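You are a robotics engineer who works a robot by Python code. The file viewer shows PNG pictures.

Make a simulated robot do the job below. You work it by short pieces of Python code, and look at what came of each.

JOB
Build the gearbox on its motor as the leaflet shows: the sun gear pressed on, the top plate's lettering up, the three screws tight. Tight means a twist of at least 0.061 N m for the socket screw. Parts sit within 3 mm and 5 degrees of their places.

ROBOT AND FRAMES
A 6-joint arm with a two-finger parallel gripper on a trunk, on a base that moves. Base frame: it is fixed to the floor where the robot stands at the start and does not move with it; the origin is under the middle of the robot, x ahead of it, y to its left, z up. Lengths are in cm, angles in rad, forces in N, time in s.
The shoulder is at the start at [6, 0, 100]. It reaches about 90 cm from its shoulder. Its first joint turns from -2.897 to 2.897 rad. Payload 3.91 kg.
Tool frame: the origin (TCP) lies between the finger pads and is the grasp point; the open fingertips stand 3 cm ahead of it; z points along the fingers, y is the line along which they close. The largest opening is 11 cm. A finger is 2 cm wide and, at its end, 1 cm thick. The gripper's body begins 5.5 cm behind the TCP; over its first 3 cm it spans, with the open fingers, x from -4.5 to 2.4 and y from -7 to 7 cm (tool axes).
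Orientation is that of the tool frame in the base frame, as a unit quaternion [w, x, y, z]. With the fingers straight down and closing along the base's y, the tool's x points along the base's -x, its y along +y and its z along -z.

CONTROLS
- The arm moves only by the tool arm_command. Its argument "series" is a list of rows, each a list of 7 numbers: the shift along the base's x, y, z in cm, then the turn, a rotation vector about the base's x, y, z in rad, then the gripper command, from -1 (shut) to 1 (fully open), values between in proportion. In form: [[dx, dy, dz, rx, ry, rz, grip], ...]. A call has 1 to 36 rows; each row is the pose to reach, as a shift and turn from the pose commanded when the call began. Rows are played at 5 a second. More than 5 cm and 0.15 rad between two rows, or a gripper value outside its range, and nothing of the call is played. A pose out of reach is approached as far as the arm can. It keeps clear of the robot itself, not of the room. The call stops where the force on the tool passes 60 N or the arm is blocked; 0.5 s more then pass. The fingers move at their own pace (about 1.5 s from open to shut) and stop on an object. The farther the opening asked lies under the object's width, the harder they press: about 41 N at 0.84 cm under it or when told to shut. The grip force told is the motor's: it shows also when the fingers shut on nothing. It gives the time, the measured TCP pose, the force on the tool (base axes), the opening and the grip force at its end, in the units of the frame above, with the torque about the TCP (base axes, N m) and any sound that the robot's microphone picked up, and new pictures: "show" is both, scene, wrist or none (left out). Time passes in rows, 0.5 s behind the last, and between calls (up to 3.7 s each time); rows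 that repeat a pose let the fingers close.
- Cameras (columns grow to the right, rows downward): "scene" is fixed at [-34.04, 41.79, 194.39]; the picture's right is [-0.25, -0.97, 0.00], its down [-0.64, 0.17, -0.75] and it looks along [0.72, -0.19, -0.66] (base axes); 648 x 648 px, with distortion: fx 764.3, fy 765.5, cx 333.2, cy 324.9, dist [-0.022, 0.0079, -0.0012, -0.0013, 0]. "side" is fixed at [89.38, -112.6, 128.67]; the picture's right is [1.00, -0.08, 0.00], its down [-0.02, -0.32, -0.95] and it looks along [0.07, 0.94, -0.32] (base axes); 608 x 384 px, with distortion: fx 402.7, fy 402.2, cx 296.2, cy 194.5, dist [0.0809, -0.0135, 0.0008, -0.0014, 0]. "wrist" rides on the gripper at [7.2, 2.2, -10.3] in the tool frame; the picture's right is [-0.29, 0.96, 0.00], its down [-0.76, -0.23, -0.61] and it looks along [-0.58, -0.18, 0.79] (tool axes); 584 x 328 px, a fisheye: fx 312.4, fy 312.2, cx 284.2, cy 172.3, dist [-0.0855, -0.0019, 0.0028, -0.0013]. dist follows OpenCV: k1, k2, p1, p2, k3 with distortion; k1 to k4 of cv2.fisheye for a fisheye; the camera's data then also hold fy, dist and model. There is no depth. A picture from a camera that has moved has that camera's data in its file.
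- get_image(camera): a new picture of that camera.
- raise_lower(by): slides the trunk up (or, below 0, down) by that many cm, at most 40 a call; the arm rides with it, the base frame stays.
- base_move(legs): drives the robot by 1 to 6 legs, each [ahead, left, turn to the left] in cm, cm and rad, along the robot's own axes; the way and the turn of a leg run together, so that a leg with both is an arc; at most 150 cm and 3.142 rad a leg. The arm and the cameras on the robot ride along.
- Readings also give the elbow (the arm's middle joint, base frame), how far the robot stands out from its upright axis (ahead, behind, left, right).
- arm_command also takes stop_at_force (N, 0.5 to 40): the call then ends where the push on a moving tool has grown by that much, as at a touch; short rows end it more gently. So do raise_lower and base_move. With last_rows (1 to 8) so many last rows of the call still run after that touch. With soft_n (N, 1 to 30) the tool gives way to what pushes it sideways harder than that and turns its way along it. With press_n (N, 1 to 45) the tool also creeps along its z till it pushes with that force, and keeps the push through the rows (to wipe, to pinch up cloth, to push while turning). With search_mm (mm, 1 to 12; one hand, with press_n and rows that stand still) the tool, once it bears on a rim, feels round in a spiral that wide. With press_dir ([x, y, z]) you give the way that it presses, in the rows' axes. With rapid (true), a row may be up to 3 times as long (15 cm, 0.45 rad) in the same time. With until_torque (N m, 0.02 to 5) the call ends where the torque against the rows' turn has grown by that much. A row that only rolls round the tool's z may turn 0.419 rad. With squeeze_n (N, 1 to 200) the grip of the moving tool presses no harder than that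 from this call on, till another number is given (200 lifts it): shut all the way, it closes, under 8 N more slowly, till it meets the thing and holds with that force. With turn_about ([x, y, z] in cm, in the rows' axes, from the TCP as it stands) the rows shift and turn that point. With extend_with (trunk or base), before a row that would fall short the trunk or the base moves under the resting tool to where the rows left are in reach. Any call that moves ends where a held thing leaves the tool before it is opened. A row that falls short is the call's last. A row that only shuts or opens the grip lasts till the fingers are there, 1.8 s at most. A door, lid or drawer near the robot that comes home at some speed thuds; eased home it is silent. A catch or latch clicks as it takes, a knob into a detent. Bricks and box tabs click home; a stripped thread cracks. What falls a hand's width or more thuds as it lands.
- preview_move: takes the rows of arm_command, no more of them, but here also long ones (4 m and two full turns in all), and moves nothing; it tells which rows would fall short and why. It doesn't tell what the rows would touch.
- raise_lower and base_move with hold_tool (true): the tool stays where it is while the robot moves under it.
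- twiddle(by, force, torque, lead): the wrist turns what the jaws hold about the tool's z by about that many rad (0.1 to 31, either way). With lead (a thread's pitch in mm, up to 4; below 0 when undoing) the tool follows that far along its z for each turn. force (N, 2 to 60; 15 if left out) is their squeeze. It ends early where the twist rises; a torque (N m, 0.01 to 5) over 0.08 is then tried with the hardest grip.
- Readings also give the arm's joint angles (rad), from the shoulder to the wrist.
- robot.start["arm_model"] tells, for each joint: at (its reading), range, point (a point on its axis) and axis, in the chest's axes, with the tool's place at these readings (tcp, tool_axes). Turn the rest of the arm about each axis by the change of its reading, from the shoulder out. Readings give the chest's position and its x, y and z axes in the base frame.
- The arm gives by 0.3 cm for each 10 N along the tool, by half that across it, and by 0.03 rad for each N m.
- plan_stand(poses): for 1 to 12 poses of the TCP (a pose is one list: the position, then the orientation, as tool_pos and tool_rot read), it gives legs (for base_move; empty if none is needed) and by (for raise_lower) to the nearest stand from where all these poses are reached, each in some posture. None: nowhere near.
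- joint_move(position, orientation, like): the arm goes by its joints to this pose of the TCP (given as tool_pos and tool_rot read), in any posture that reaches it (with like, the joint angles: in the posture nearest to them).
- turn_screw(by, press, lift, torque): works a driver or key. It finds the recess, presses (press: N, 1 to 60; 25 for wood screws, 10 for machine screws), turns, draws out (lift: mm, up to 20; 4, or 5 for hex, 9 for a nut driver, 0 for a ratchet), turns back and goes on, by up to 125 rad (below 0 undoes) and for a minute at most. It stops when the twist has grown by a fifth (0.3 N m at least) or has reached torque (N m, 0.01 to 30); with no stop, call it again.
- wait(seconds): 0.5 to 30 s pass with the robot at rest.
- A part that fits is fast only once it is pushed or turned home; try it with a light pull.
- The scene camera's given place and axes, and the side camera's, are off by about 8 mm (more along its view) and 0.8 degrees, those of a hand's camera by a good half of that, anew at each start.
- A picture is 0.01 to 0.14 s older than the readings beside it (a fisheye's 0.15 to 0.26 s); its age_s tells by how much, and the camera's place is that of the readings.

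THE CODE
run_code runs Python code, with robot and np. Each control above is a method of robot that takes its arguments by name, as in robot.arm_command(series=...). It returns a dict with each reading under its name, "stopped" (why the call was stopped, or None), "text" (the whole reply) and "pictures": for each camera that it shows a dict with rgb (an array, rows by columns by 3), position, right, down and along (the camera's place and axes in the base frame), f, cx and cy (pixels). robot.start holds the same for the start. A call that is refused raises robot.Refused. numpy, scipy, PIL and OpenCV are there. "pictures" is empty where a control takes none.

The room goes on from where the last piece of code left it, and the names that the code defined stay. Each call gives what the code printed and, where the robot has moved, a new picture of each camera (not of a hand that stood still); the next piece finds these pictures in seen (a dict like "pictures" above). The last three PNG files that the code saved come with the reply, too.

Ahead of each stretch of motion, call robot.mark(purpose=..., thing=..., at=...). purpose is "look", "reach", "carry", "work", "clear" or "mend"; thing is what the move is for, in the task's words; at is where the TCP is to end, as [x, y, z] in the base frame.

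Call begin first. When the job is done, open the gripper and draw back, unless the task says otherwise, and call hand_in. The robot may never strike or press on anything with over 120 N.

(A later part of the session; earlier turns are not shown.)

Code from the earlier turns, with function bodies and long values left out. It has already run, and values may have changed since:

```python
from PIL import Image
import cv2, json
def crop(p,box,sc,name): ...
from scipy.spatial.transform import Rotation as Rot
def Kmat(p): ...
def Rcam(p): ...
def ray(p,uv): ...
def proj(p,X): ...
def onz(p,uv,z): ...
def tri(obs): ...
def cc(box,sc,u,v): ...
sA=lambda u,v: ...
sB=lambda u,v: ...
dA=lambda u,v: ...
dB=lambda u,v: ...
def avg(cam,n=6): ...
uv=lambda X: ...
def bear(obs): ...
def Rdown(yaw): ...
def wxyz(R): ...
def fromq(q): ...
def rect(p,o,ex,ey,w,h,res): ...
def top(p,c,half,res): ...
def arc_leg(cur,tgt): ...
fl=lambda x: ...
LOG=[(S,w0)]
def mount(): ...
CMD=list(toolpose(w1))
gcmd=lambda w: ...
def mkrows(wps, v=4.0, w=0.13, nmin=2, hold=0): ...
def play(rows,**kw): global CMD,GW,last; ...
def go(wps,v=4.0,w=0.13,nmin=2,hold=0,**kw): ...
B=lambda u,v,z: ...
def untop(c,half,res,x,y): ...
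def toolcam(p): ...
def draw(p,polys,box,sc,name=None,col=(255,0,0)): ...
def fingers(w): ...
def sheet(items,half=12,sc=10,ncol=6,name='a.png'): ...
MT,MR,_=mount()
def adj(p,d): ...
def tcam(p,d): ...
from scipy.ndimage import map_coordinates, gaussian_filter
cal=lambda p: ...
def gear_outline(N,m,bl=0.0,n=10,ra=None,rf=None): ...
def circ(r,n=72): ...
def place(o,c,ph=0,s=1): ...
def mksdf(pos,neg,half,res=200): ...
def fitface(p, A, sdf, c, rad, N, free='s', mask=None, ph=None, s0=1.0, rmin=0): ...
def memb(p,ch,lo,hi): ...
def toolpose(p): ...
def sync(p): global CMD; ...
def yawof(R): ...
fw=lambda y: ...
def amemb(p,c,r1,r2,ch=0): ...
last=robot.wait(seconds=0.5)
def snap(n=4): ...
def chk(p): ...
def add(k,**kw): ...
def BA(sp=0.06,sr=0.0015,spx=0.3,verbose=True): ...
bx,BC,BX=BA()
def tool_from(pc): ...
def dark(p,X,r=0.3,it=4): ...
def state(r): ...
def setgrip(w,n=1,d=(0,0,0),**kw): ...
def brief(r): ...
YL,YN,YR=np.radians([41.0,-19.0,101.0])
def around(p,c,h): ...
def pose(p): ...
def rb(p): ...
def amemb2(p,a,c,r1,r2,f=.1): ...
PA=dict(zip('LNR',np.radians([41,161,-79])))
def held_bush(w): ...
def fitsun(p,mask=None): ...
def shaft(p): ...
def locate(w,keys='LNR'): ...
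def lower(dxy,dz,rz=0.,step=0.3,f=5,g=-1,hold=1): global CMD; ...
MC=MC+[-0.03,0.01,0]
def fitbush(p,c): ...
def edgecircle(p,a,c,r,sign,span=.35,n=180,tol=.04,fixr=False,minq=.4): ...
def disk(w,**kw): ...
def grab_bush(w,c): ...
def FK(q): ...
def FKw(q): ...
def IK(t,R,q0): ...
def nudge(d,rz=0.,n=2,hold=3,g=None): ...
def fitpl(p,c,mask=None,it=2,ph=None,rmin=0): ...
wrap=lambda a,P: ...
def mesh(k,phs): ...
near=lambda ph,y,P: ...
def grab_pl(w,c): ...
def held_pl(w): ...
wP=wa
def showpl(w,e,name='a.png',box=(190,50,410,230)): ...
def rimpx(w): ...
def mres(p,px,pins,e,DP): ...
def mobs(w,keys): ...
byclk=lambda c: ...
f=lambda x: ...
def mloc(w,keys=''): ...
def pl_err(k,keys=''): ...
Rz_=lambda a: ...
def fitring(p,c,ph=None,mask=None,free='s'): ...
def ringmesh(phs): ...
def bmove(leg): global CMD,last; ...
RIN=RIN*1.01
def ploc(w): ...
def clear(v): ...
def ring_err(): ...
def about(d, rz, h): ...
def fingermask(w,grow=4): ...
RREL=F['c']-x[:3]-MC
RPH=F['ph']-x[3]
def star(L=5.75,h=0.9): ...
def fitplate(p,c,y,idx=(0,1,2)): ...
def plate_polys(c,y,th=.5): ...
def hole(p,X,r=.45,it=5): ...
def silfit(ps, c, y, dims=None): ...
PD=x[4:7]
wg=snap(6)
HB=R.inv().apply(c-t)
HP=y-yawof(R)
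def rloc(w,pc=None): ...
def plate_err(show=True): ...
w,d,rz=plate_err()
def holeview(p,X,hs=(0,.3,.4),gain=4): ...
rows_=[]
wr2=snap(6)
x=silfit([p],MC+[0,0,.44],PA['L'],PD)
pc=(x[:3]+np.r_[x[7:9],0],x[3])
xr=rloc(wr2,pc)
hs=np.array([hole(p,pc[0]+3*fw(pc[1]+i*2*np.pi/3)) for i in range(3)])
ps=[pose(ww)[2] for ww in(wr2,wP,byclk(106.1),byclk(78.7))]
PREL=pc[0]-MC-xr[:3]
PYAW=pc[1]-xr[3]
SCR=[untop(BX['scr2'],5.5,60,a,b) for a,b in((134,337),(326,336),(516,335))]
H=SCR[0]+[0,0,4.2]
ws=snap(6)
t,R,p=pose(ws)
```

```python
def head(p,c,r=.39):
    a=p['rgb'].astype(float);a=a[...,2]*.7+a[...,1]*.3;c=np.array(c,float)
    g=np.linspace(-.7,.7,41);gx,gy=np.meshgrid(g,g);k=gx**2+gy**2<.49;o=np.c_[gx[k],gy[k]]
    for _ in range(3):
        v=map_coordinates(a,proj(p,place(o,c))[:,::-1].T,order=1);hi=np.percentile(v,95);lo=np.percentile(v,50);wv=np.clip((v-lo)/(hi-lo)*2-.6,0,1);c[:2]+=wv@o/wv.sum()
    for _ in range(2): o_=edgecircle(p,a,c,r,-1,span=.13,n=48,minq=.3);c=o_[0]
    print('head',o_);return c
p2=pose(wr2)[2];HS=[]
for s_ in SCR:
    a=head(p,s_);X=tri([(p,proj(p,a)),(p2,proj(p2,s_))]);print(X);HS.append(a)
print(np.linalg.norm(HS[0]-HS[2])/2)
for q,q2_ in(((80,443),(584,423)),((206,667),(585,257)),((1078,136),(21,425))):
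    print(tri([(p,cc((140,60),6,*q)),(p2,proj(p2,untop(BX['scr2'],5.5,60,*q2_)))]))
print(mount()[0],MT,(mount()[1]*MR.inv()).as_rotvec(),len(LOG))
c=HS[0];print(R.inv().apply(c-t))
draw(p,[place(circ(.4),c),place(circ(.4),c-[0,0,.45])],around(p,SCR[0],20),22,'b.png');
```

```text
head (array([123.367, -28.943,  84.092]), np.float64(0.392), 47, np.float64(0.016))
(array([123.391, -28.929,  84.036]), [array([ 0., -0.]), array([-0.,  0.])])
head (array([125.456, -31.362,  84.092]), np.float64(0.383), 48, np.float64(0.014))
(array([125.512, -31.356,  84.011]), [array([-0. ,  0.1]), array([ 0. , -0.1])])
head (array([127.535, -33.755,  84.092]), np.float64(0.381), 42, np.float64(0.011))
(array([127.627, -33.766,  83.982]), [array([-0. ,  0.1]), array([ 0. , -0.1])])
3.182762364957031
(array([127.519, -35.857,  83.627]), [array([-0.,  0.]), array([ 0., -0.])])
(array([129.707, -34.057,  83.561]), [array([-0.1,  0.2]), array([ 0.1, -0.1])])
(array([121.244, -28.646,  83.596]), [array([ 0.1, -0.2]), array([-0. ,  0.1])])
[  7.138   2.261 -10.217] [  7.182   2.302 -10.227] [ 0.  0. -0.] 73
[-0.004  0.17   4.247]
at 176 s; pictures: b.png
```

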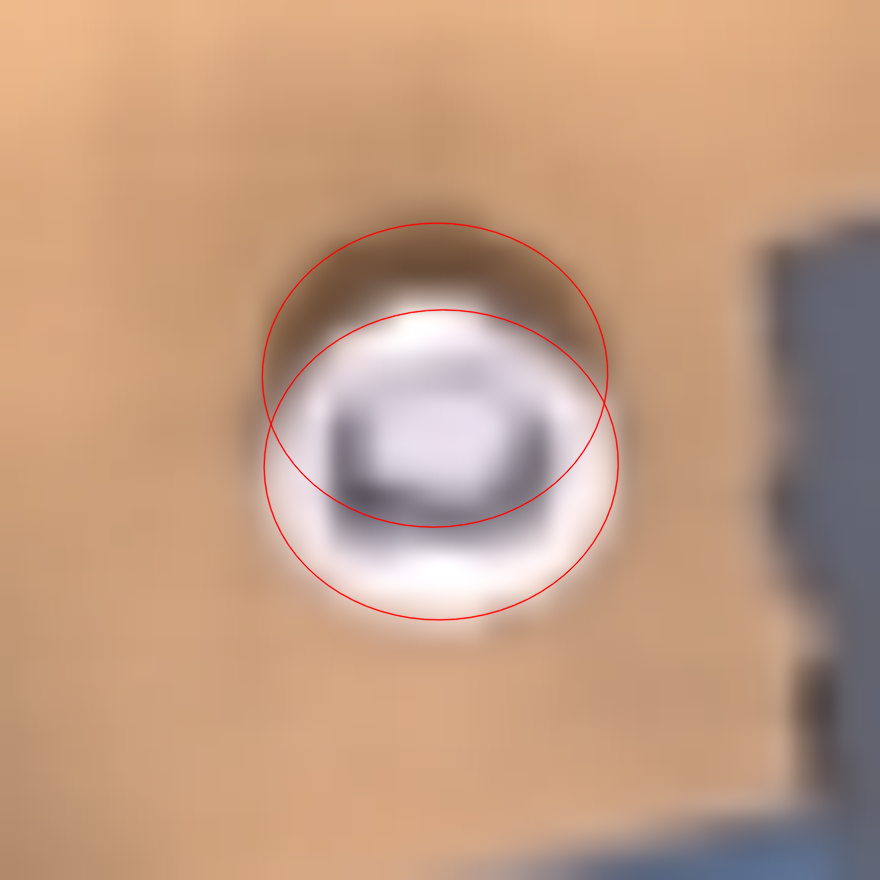

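```python
SZ=84.04
def scr_err(c):
    w=snap(4);t,R,p=pose(w);c=head(p,np.r_[c[:2],SZ]);h=R.inv().apply(c-t);print('in tool',h,R.apply([0,0,1]));return w,c,c-(t+R.apply([0,-0.02,2.62])),h
w,c,d,h=scr_err(SCR[0])
nudge(np.r_[d[:2]*.55,d[2]+.3],n=3)
w,c,d,h=scr_err(c)
nudge(np.r_[d[:2]*.7,min(d[2],-.05)],n=2)
w,c,d,h=scr_err(c);t,R,p=pose(w);print(np.linalg.norm(c-head(p,np.r_[SCR[2][:2],SZ]))/2)
draw(p,[place(circ(.41),c),place(circ(.41),c-[0,0,.48])],(240,90,350,170),11,'a.png');
```

```text
head (array([123.39 , -28.931,  84.04 ]), np.float64(0.394), 47, np.float64(0.015))
in tool [-0.03   0.164  4.299] [ 0.001  0.003 -1.   ]
clock: 177.5 | tool_pos: [123.26, -28.88, 86.82] | tool_rot: [0.001, -0.352, 0.936, 0.001] | force: [-0.4, 0.1, -0.6] | mean force: [-0.16, 0.04, 0.13] | moment: [0.02, 0.0, 0.02] | width: 1.98 | grip_force: 0.1 | joint angles: [0.679, 0.602, 0.0, 1.684, 0.003, 0.855, -0.667] | stopped: None
head (array([123.464, -28.946,  84.04 ]), np.float64(0.388), 48, np.float64(0.014))
in tool [-0.022 -0.121  2.842] [ 0.001  0.003 -1.   ]
clock: 178.6 | tool_pos: [123.38, -28.9, 86.59] | tool_rot: [0.001, -0.352, 0.936, 0.001] | force: [0.0, -0.2, 0.0] | mean force: [0.17, -0.06, -0.03] | moment: [-0.01, 0.03, 0.02] | width: 1.98 | grip_force: 0.0 | joint angles: [0.679, 0.607, 0.0, 1.682, 0.003, 0.852, -0.667] | stopped: None
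head (array([123.351, -29.   ,  84.04 ]), np.float64(0.382), 44, np.float64(0.013))
in tool [ 0.143 -0.052  2.561] [ 0.001  0.003 -1.   ]
head (array([127.504, -33.796,  84.04 ]), np.float64(0.373), 43, np.float64(0.018))
3.171702523690746
at 179 s; pictures: scene, wrist, side, a.png
```

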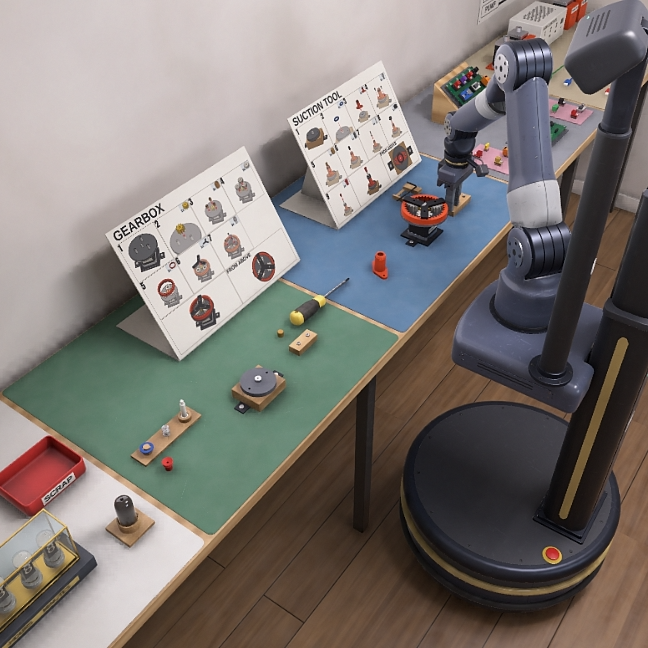

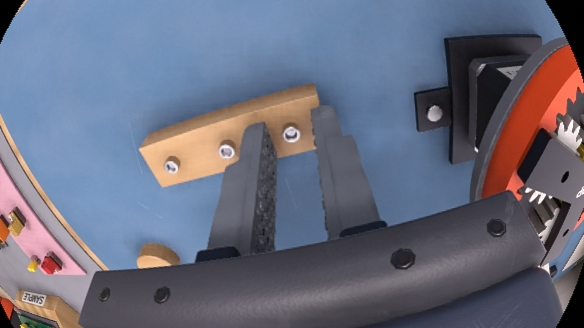

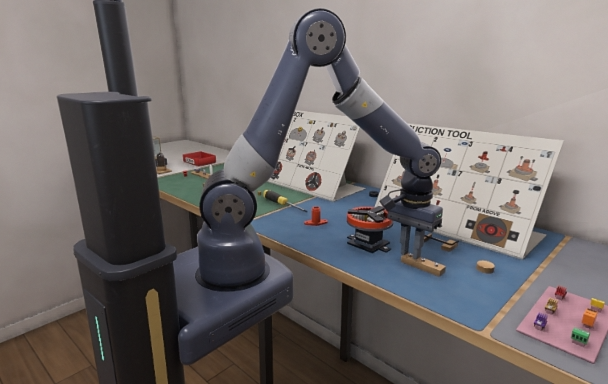

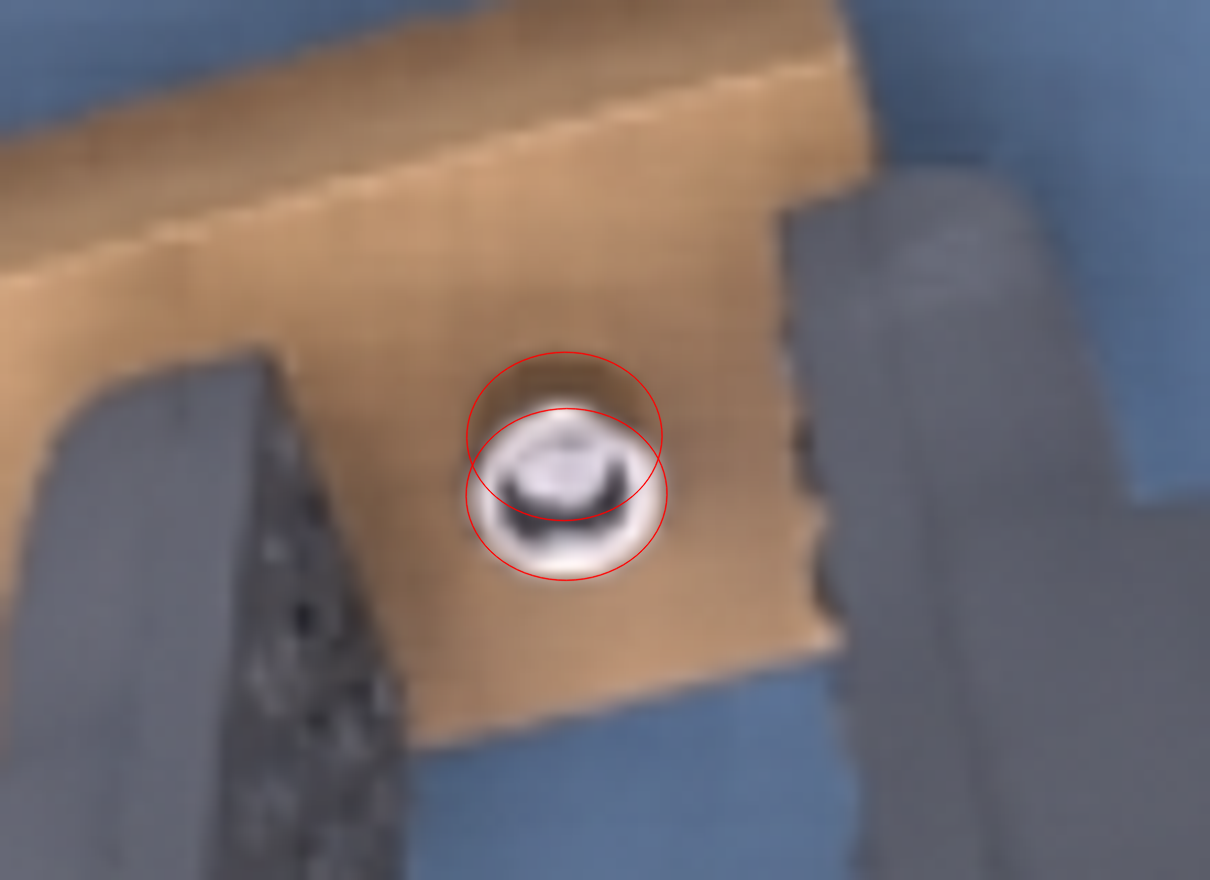

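```python
nudge(R.apply([0.065,-0.02,0]),n=2,g=gcmd(1.5))
w,c,d,h=scr_err(c);t,R,p=pose(w);print(np.linalg.norm(c-head(p,np.r_[SCR[2][:2],SZ]))/2)
assert abs(h[0])<.09 and abs(h[1])<.15
setgrip(0,squeeze_n=25)
wg,c,d,h=scr_err(c);t,R,p=pose(wg);print(np.linalg.norm(c-head(p,np.r_[SCR[2][:2],SZ]))/2)
draw(p,[place(circ(.41),c),place(circ(.41),c-[0,0,.45])],(240,90,350,170),11,'a.png');
```

```text
clock: 180.0 | tool_pos: [123.28, -28.84, 86.63] | tool_rot: [0.001, -0.352, 0.936, 0.001] | force: [-0.2, -0.1, 0.1] | mean force: [-0.12, -0.14, 0.18] | moment: [-0.04, 0.01, -0.01] | width: 1.48 | grip_force: 0.0 | joint angles: [0.679, 0.609, 0.0, 1.684, 0.003, 0.848, -0.667] | stopped: None
head (array([123.427, -28.878,  84.04 ]), np.float64(0.388), 46, np.float64(0.015))
in tool [ 0.003 -0.082  2.582] [ 0.001  0.003 -1.   ]
head (array([127.599, -33.709,  84.04 ]), np.float64(0.377), 42, np.float64(0.012))
3.191530335500996
clock: 181.4 | tool_pos: [123.29, -28.86, 86.68] | tool_rot: [0.0, -0.352, 0.936, 0.001] | force: [1.2, -0.3, -0.1] | mean force: [0.14, -0.01, 0.79] | moment: [-0.01, -0.02, 0.01] | width: 0.65 | grip_force: 35.4 | joint angles: [0.679, 0.609, 0.0, 1.682, 0.002, 0.852, -0.665] | stopped: None
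head (array([123.393, -28.864,  84.04 ]), np.float64(0.39), 34, np.float64(0.016))
in tool [ 0.004 -0.004  2.602] [-0.001  0.001 -1.   ]
head (array([127.573, -33.739,  84.04 ]), np.float64(0.377), 45, np.float64(0.017))
3.211225987802001
at 181 s; pictures: scene, wrist, side, a.png
```

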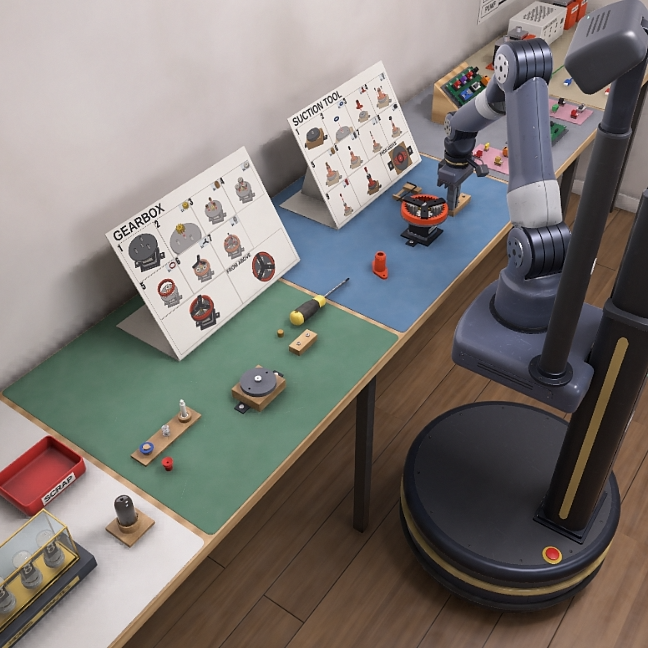

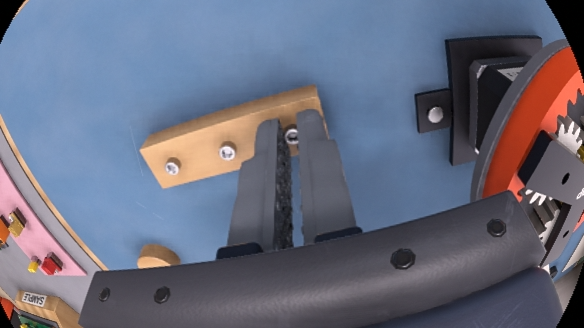

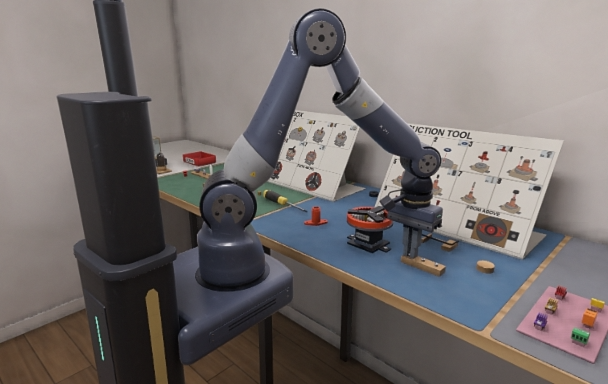

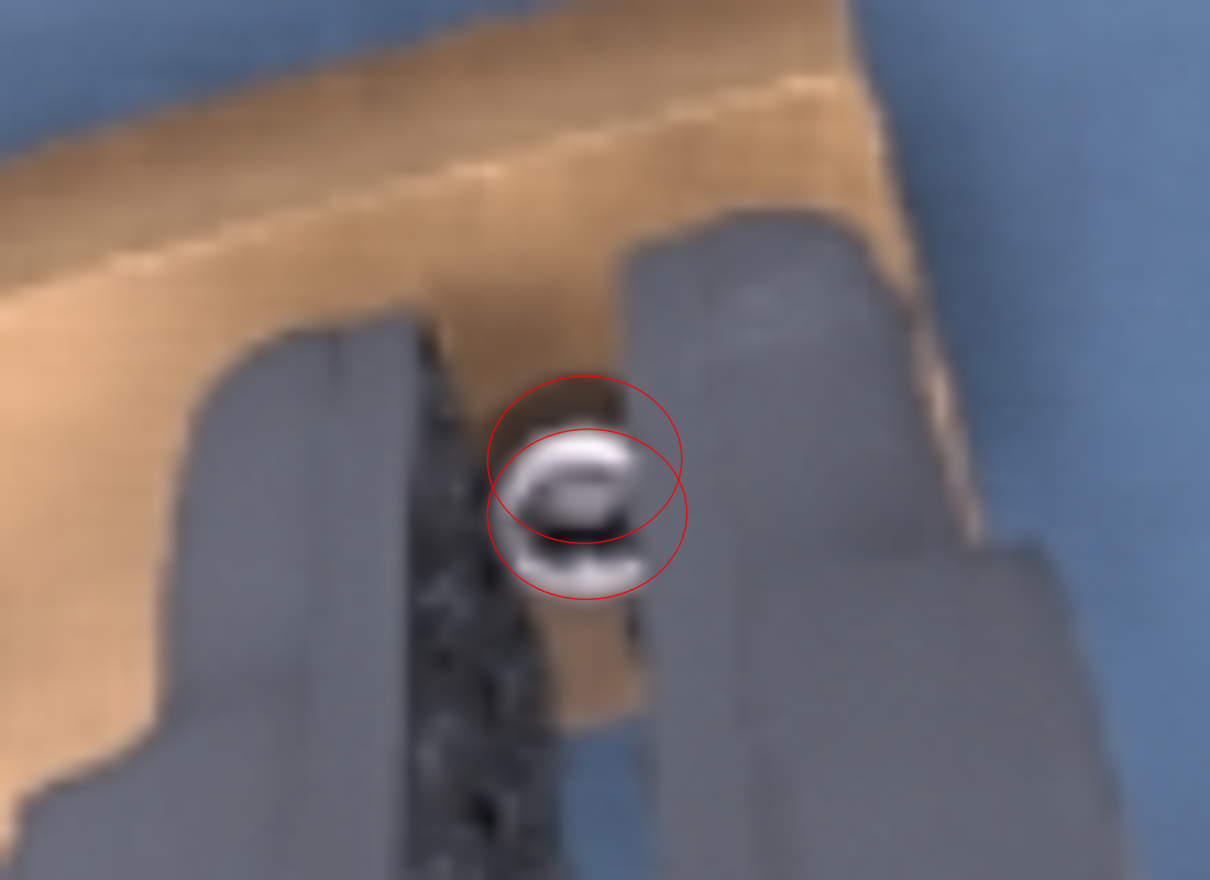

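```python
HOLE={k:MC+PREL+3*fw(PYAW+PA[k]-PA['L']) for k in PA};HS_=np.array([0.01,-0.015,2.58])
T=HOLE['L']+[0,0,5.3]
robot.mark(purpose='carry',thing='first screw',at=fl(T-[0,0,1.8]))
c0=CMD[0].copy()
rows=[[0,0,z,0,0,0,-1] for z in(.25,.7,1.4)]
CMD[0]=c0+[0,0,1.4];r2=mkrows([(c0+[0,0,7.5],None,None),(B(76.5,-97,97),None,None),(T+[0,0,1],Rdown(YL),None),(T,None,None)],v=2.6,hold=4);CMD[0]=c0
play(rows+[[q[0],q[1],q[2]+1.4]+q[3:] for q in r2])
def hloc(w):
    t,R,p=pose(w);x=silfit([p],MC+PREL,PYAW,PD);pc=(x[:3]+np.r_[x[7:9],0],x[3]);xr=rloc(w,pc);e1=pc[0]-MC-PREL;print('plate e',e1,'ring e',xr[:3]);return (e1+xr[:3])/2
wb=snap(6);chk(wb);e=hloc(wb);t,R,p=pose(wb);print(HOLE['L']+e-(t+R.apply(HS_)))
q=dict(p);q['rgb']=(255*(p['rgb']/255.)**.6).astype(np.uint8)
Image.fromarray(np.hstack([draw(q,pl_,(265,90,320,155),12) for pl_ in([],[place(circ(.41),t+R.apply(HS_)),place(circ(.41),t+R.apply(HS_+[0,0,.45])),place(circ(.23),t+R.apply(HS_+[0,0,1.45])),place(circ(.27),HOLE['L']+e)])])).save('a.png')
crop(avg('side',8),(355,180,400,225),22,'b.png')
```

```text
clock: 185.1 | tool_pos: [118.44, -16.36, 96.14] | tool_rot: [0.0, -0.352, 0.936, 0.001] | force: [0.1, -0.3, -0.5] | mean force: [-0.01, 0.02, -0.19] | moment: [-0.02, -0.03, 0.02] | width: 0.65 | grip_force: 35.2 | joint angles: [0.351, 0.391, 0.0, 1.656, 0.002, 1.096, -0.337] | stopped: None
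cam tool [118.488 -16.144  96.172] -cmd [ 0.092  0.177 -0.015] [1.456 0.706 5.326] | read-cmd [ 0.045 -0.04  -0.048] [1.873 0.7   3.829]
sil [116.123 -18.192  90.848] 40.97 [ 5.572  0.941  0.586 -0.     0.   ] [45] 0.009
{'c': array([116.049, -18.218,  89.912]), 'ph': np.float64(0.049511912865689116), 'deg': np.float64(2.84), 's': 1.0, 'off': np.float64(-0.002), 'blur': np.float64(0.35), 'rms': np.float64(0.101)}
plate e [-0.005  0.094 -0.039] ring e [-0.008  0.1   -0.054]
[-0.076  0.042 -2.735]
at 185 s; pictures: scene, wrist, side, a.png, b.png
```

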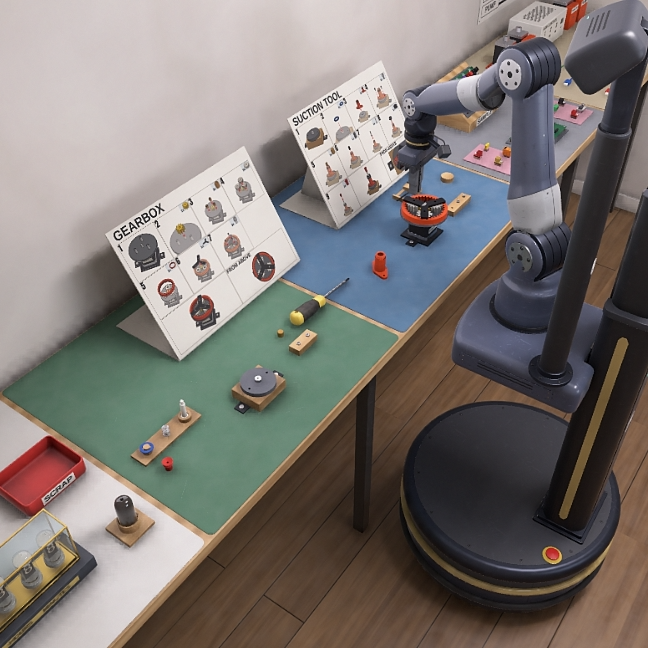

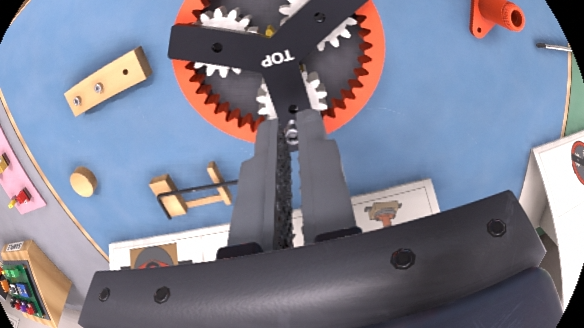

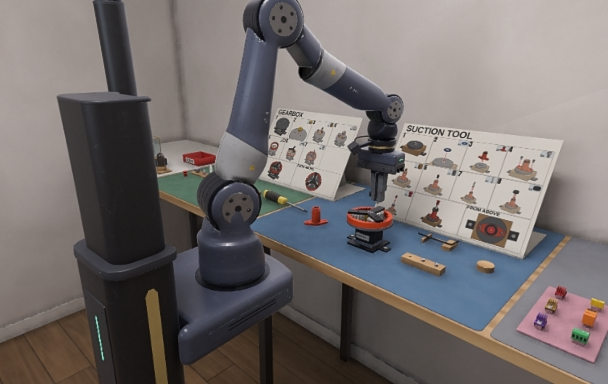

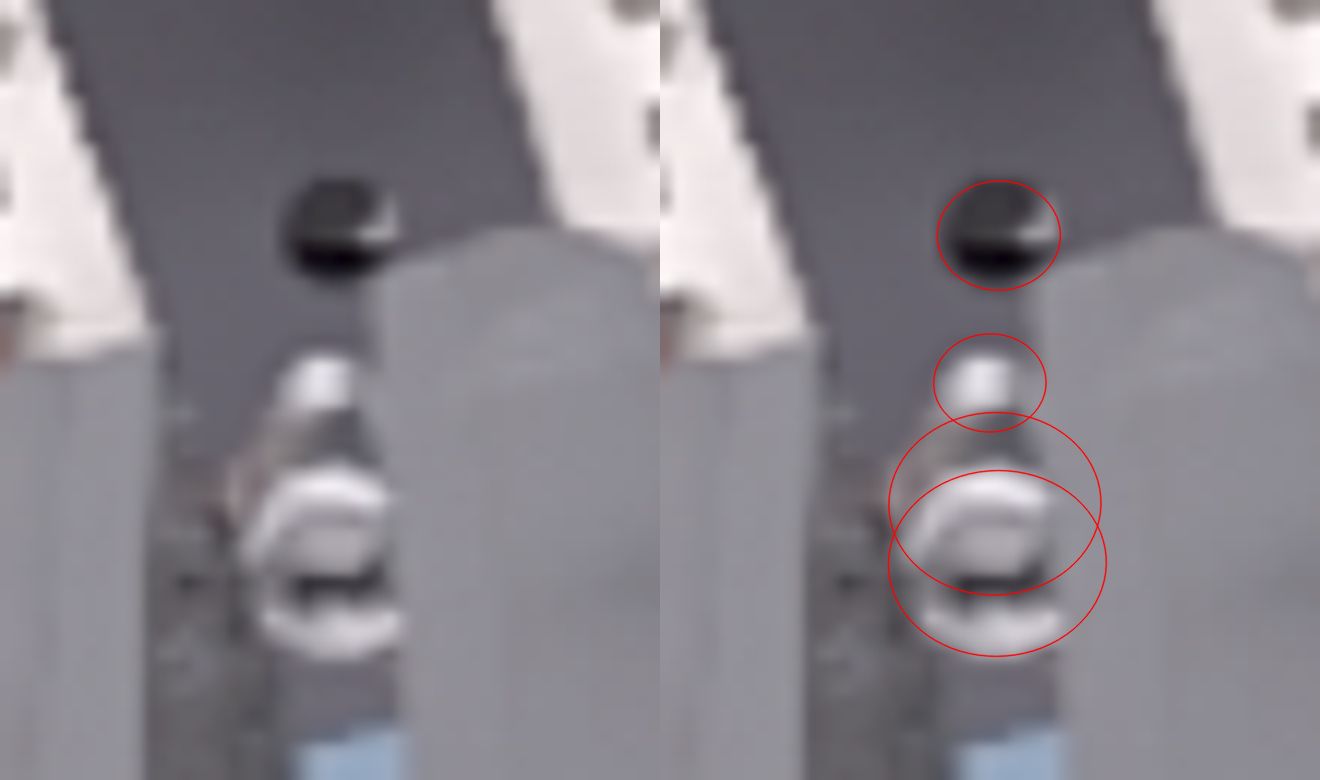

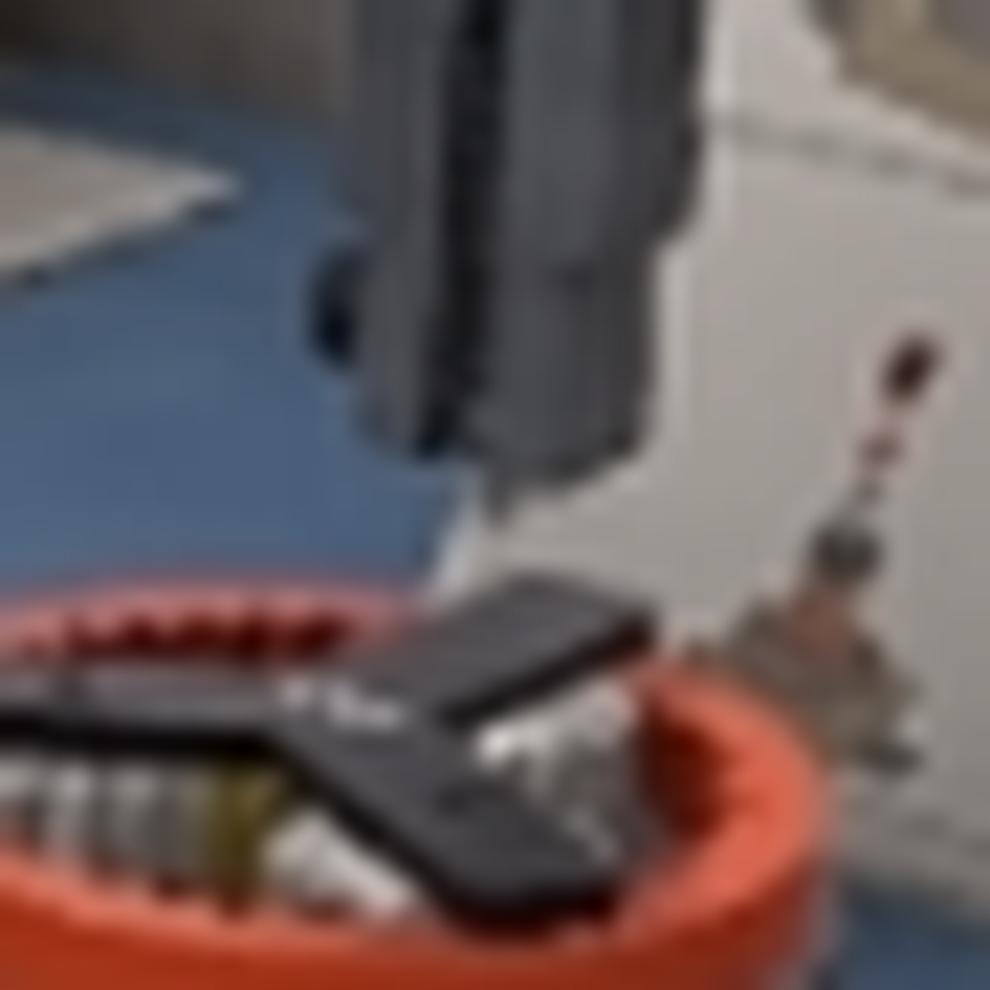

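```python
TIP=HS_+[0,-0.01,1.4]
def hole_err(k):
    w=snap(4);e=hloc(w);t,R,p=pose(w);d=HOLE[k]+e-(t+R.apply(TIP));print('err',d,R.apply([0,0,1]));return w,e,d
def showscr(w,e,k,name='a.png'):
    t,R,p=pose(w);q=dict(p);q['rgb']=(255*(p['rgb']/255.)**.6).astype(np.uint8)
    Image.fromarray(np.hstack([draw(q,pl_,(265,95,320,160),12) for pl_ in([],[place(circ(.41),t+R.apply(HS_)),place(circ(.41),t+R.apply(HS_+[0,0,.45])),place(circ(.27),HOLE[k]+e)])])).save(name)
CMD[1]=Rot.from_rotvec([0,0,0.003])*CMD[1]
d=HOLE['L']+e-(t+R.apply(TIP))
nudge(np.r_[d[:2]*.4,d[2]+.2],n=3)
w,e,d=hole_err('L')
if np.linalg.norm(d[:2])>0.08:
    nudge(np.r_[d[:2]*.6,min(-.05,d[2]+.03)]);w,e,d=hole_err('L')
assert np.linalg.norm(d[:2])<0.1
r=lower(d*.5,-d[2]+.9,step=.12,f=4,hold=2)
w,e,d=hole_err('L');showscr(w,e,'L')
crop(avg('side',8),(355,185,400,230),22,'b.png')
```

```text
clock: 186.4 | tool_pos: [118.27, -16.16, 95.25] | tool_rot: [0.0, -0.352, 0.936, 0.001] | force: [-0.6, 0.5, -0.2] | mean force: [-0.07, 0.17, 0.43] | moment: [-0.03, 0.02, -0.01] | width: 0.65 | grip_force: 35.6 | joint angles: [0.347, 0.405, 0.0, 1.677, 0.002, 1.061, -0.333] | stopped: None
sil [116.145 -18.145  90.954] 40.85 [ 5.572  0.941  0.586 -0.    -0.   ] [42] 0.008
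{'c': array([116.061, -18.169,  90.064]), 'ph': np.float64(0.048930524362549244), 'deg': np.float64(2.8), 's': 1.0, 'off': np.float64(0.001), 'blur': np.float64(0.35), 'rms': np.float64(0.101)}
plate e [0.016 0.14  0.066] ring e [0.004 0.148 0.097]
err [ 0.113  0.009 -0.224] [-0.002  0.001 -1.   ]
clock: 187.5 | tool_pos: [118.42, -16.18, 94.81] | tool_rot: [0.0, -0.352, 0.936, 0.001] | force: [0.2, 0.1, 1.0] | mean force: [0.12, -0.1, -0.01] | moment: [0.03, 0.03, 0.04] | width: 0.65 | grip_force: 35.1 | joint angles: [0.346, 0.412, 0.0, 1.679, 0.002, 1.052, -0.332] | stopped: None
sil [116.171 -18.259  90.924] 40.87 [5.572 0.941 0.586 0.    0.   ] [43] 0.009
{'c': array([116.091, -18.284,  90.02 ]), 'ph': np.float64(0.049421790844163795), 'deg': np.float64(2.83), 's': 1.0, 'off': np.float64(-0.0), 'blur': np.float64(0.36), 'rms': np.float64(0.102)}
plate e [0.042 0.026 0.036] ring e [0.034 0.033 0.053]
err [ 0.043 -0.101  0.145] [-0.001  0.002 -1.   ]
Traceback (most recent call last):
  File "code79", line 14, in <module>
    assert np.linalg.norm(d[:2])<0.1
           ^^^^^^^^^^^^^^^^^^^^^^^^^
AssertionError
at 188 s; pictures: scene, wrist, side
```

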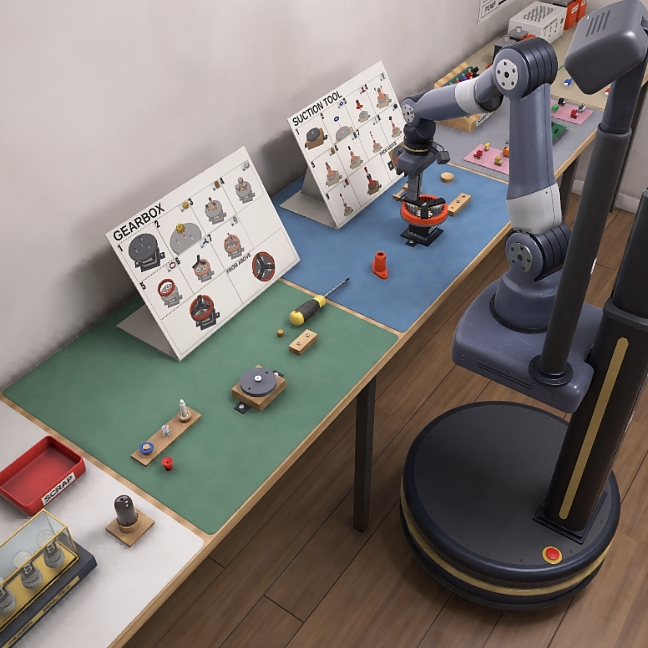

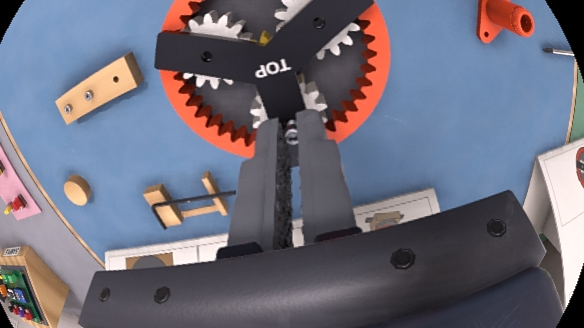

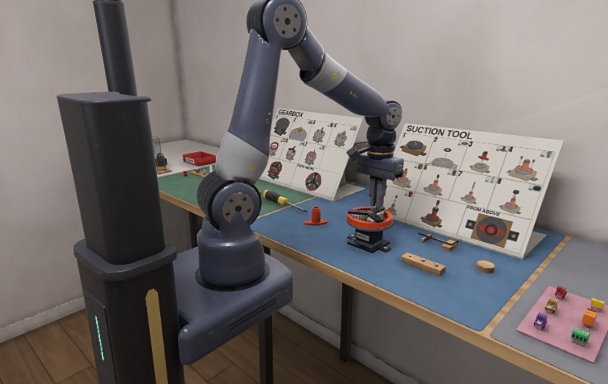

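```python
r=lower([0.025,-0.045],0.85,step=.12,f=4,hold=2)
w,e,d=hole_err('L');showscr(w,e,'L')
crop(avg('side',8),(355,185,400,230),22,'b.png')
```

```text
clock: 189.2 | tool_pos: [118.42, -16.27, 94.32] | tool_rot: [-0.002, -0.353, 0.936, -0.002] | force: [-0.3, -1.8, 0.5] | moment: [-0.05, -0.03, 0.04] | width: 0.65 | grip_force: 35.4 | joint angles: [0.344, 0.421, 0.0, 1.681, -0.007, 1.044, -0.328] | stopped in row 6: the force on the tool changed by as much as was asked; the commanded pose now lies on the row's line, as far along as the tool got | stopped: stopped in row 6: the force on the tool changed by as much as was asked; the commanded pose now lies on the row's line, as far along as the tool got
sil [116.128 -18.257  90.958] 40.92 [ 5.572  0.941  0.586  0.    -0.   ] [41] 0.005
{'c': array([116.049, -18.286,  90.046]), 'ph': np.float64(0.05023618300479537), 'deg': np.float64(2.88), 's': 1.0, 'off': np.float64(0.0), 'blur': np.float64(0.36), 'rms': np.float64(0.1)}
plate e [-0.     0.029  0.071] ring e [-0.008  0.032  0.079]
err [-0.051  0.032  0.55 ] [-0.002 -0.007 -1.   ]
at 189 s; pictures: scene, wrist, side, a.png, b.png
```

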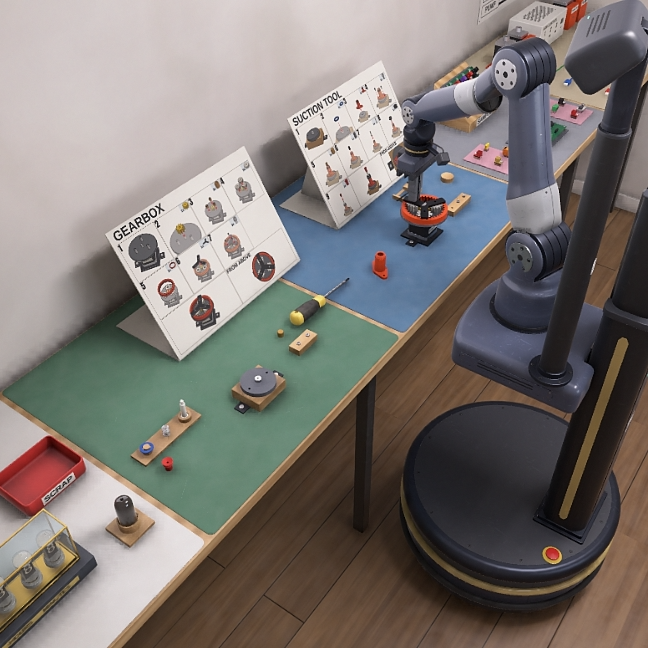

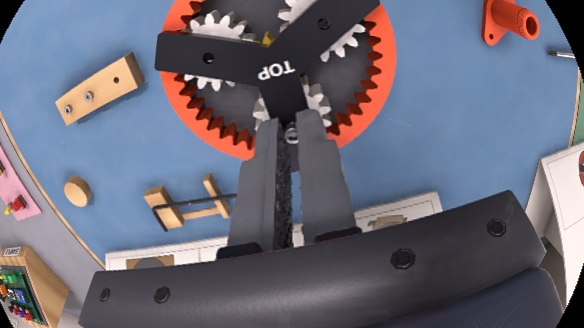

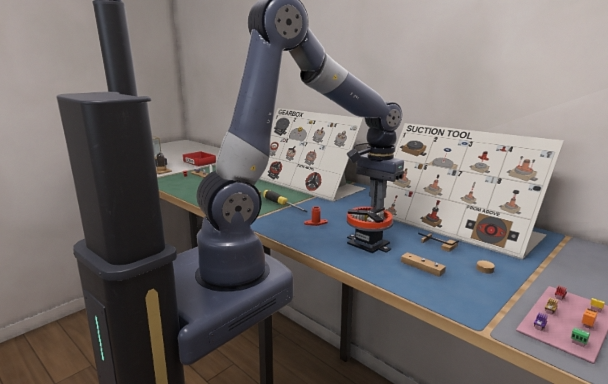

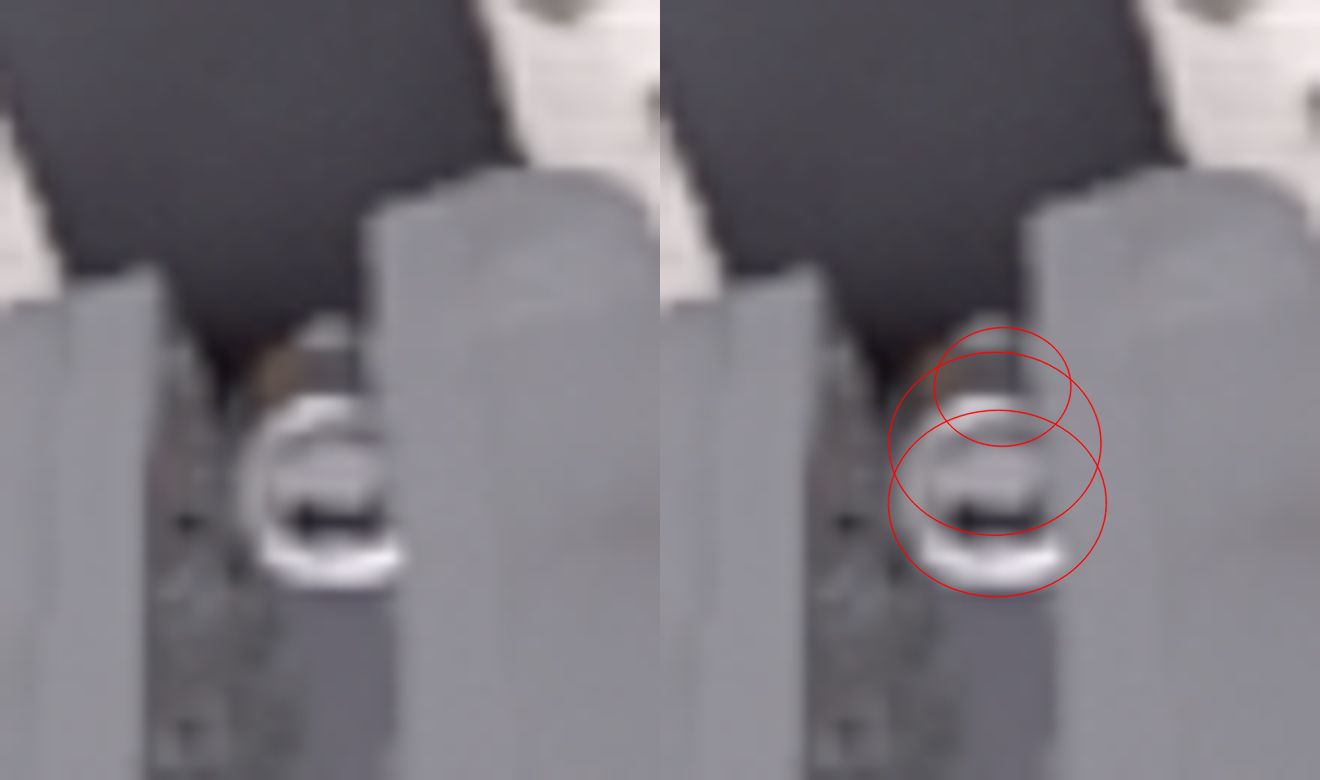

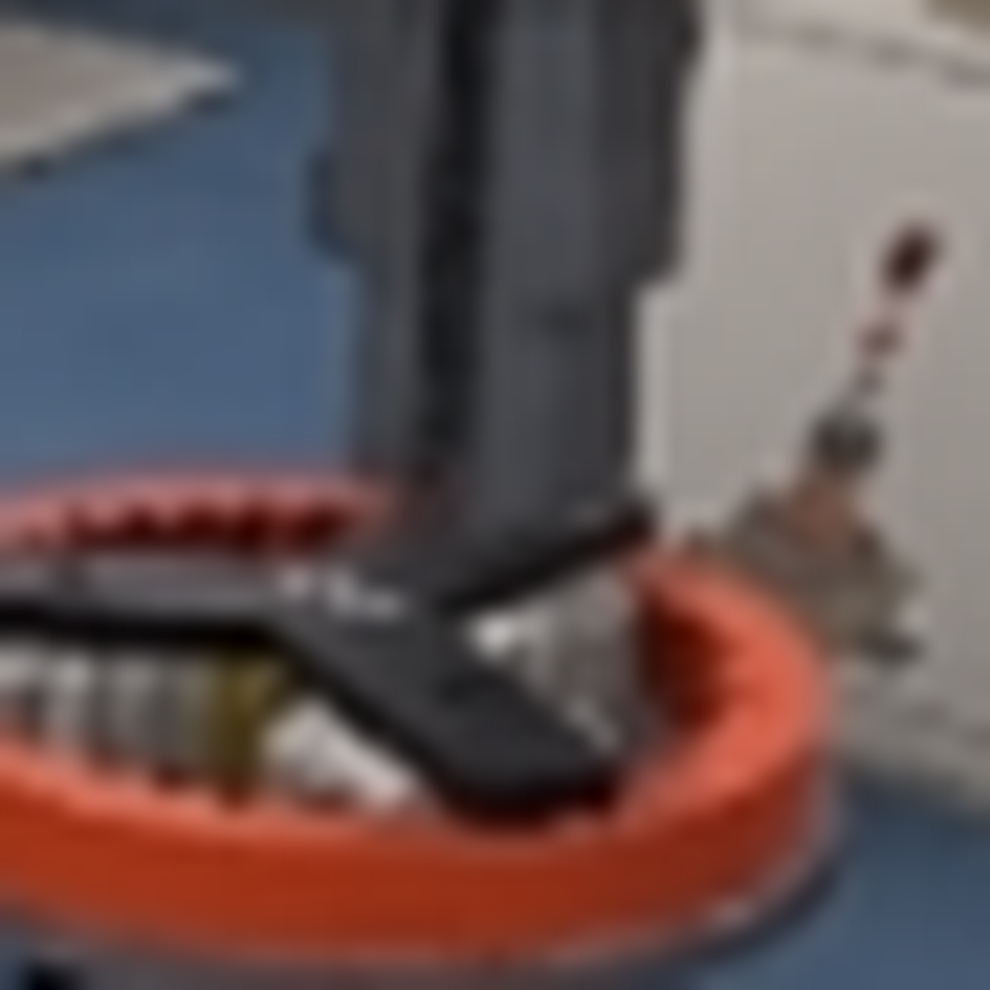

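```python
r=lower([-0.015,-0.035],0.34,step=.08,f=4,hold=2)
w,e,d=hole_err('L');showscr(w,e,'L')
```

```text
clock: 190.7 | tool_pos: [118.41, -16.29, 94.31] | tool_rot: [0.0, -0.352, 0.936, 0.0] | force: [-1.0, -2.3, 0.6] | moment: [-0.02, 0.02, 0.02] | width: 0.65 | grip_force: 35.3 | joint angles: [0.347, 0.419, 0.0, 1.682, 0.0, 1.038, -0.333] | stopped in row 5: the force on the tool changed by as much as was asked; the commanded pose now lies on the row's line, as far along as the tool got | stopped: stopped in row 5: the force on the tool changed by as much as was asked; the commanded pose now lies on the row's line, as far along as the tool got
sil [116.14  -18.233  90.886] 40.91 [ 5.572  0.941  0.586 -0.     0.   ] [42] 0.009
{'c': array([116.067, -18.261,  89.97 ]), 'ph': np.float64(0.048933121657036296), 'deg': np.float64(2.8), 's': 1.0, 'off': np.float64(-0.002), 'blur': np.float64(0.38), 'rms': np.float64(0.101)}
plate e [ 0.012  0.052 -0.002] ring e [0.011 0.056 0.003]
err [-0.049  0.02   0.554] [ 0.001 -0.    -1.   ]
at 191 s; pictures: scene, wrist, side, a.png
```

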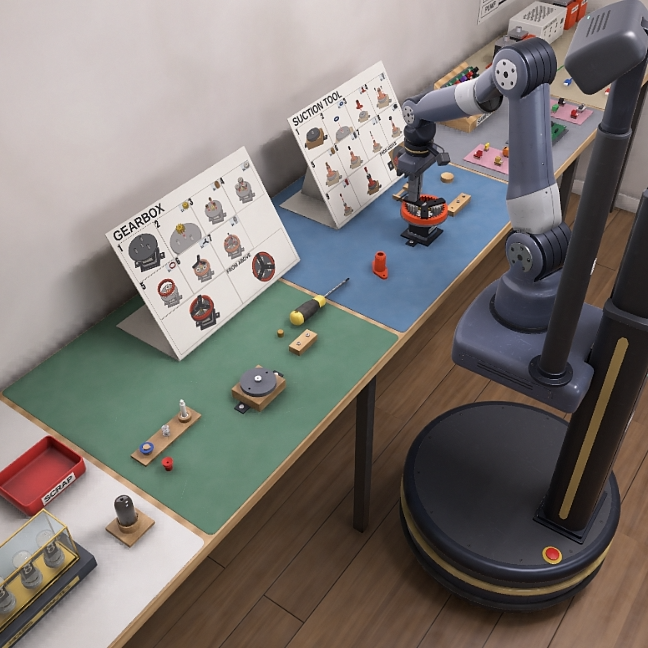

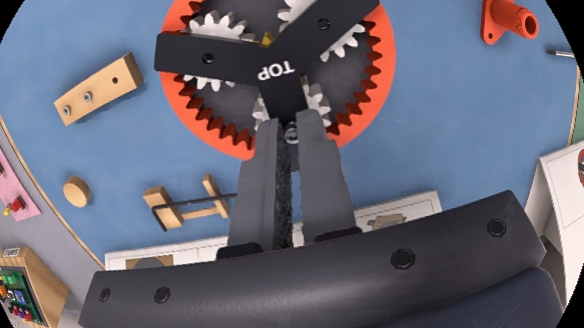

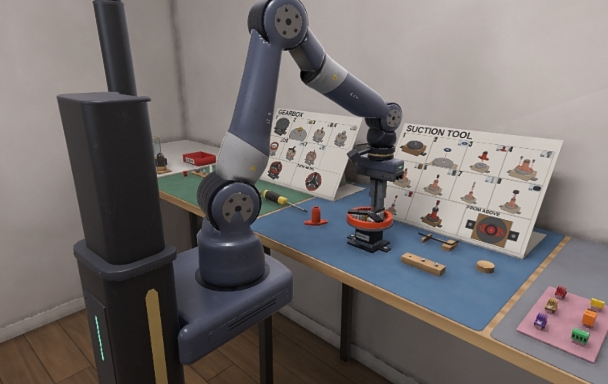

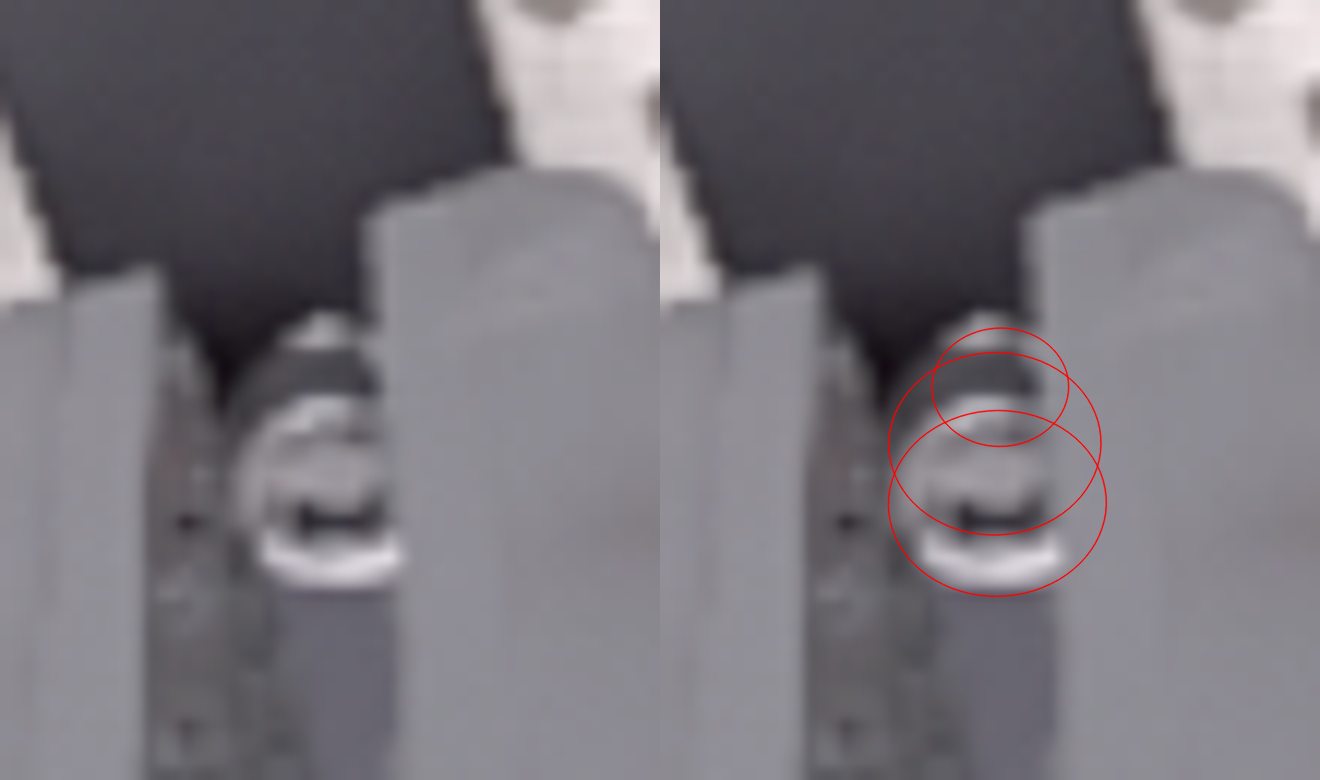

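```python
robot.mark(purpose='work',thing='first screw',at=fl(np.array(last['tool_pos'])-[0,0,.4]))
last=robot.twiddle(by=12.57,force=15,lead=0.75);print(last['text']);print({k:v for k,v in last.items() if k not in('text',)}.keys())
w=snap(6);t,R,p=pose(w);print(t,np.degrees(yawof(R)))
crop(w,(200,70,390,210),7,'a.png');crop(avg('side',8),(355,185,400,230),22,'b.png')
```

```text
clock: 219.3
tool_pos: [118.42, -16.32, 94.1]
tool_rot: [0.002, -0.347, 0.938, -0.003]
force: [-0.2, -0.2, 0.4]
mean force: [0.29, 0.45, -0.53]
moment: [0.0, -0.02, -0.01]
width: 1.39
grip_force: 0.0
joint angles: [0.347, 0.419, 0.0, 1.688, -0.005, 1.028, -0.319]
elbow: [92.78, -26.64, 134.31]
trunk travel left (down, up): [-44.0, 15.0]
robot x, y, heading: [77.67, -35.54, 0.736]
stands out: [48.4, 29.6, 29.6, 29.6]
chest position: [77.37, -35.23, 99.96]
chest axes: [[0.7423, 0.6701, -0.0005], [-0.6701, 0.7423, -0.0002], [0.0003, 0.0005, 1.0]]
fingers rolled: 12.566
strokes: 6
dict_keys(['stopped', 'clock', 'tool_pos', 'tool_rot', 'force', 'mean force', 'moment', 'width', 'grip_force', 'joint angles', 'elbow', 'trunk travel left (down, up)', 'robot x, y, heading', 'stands out', 'chest position', 'chest axes', 'fingers rolled', 'strokes', 'pictures'])
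[118.429 -16.346  94.07 ] 40.669077561459204
at 219 s; pictures: scene, wrist, side, a.png, b.png
```

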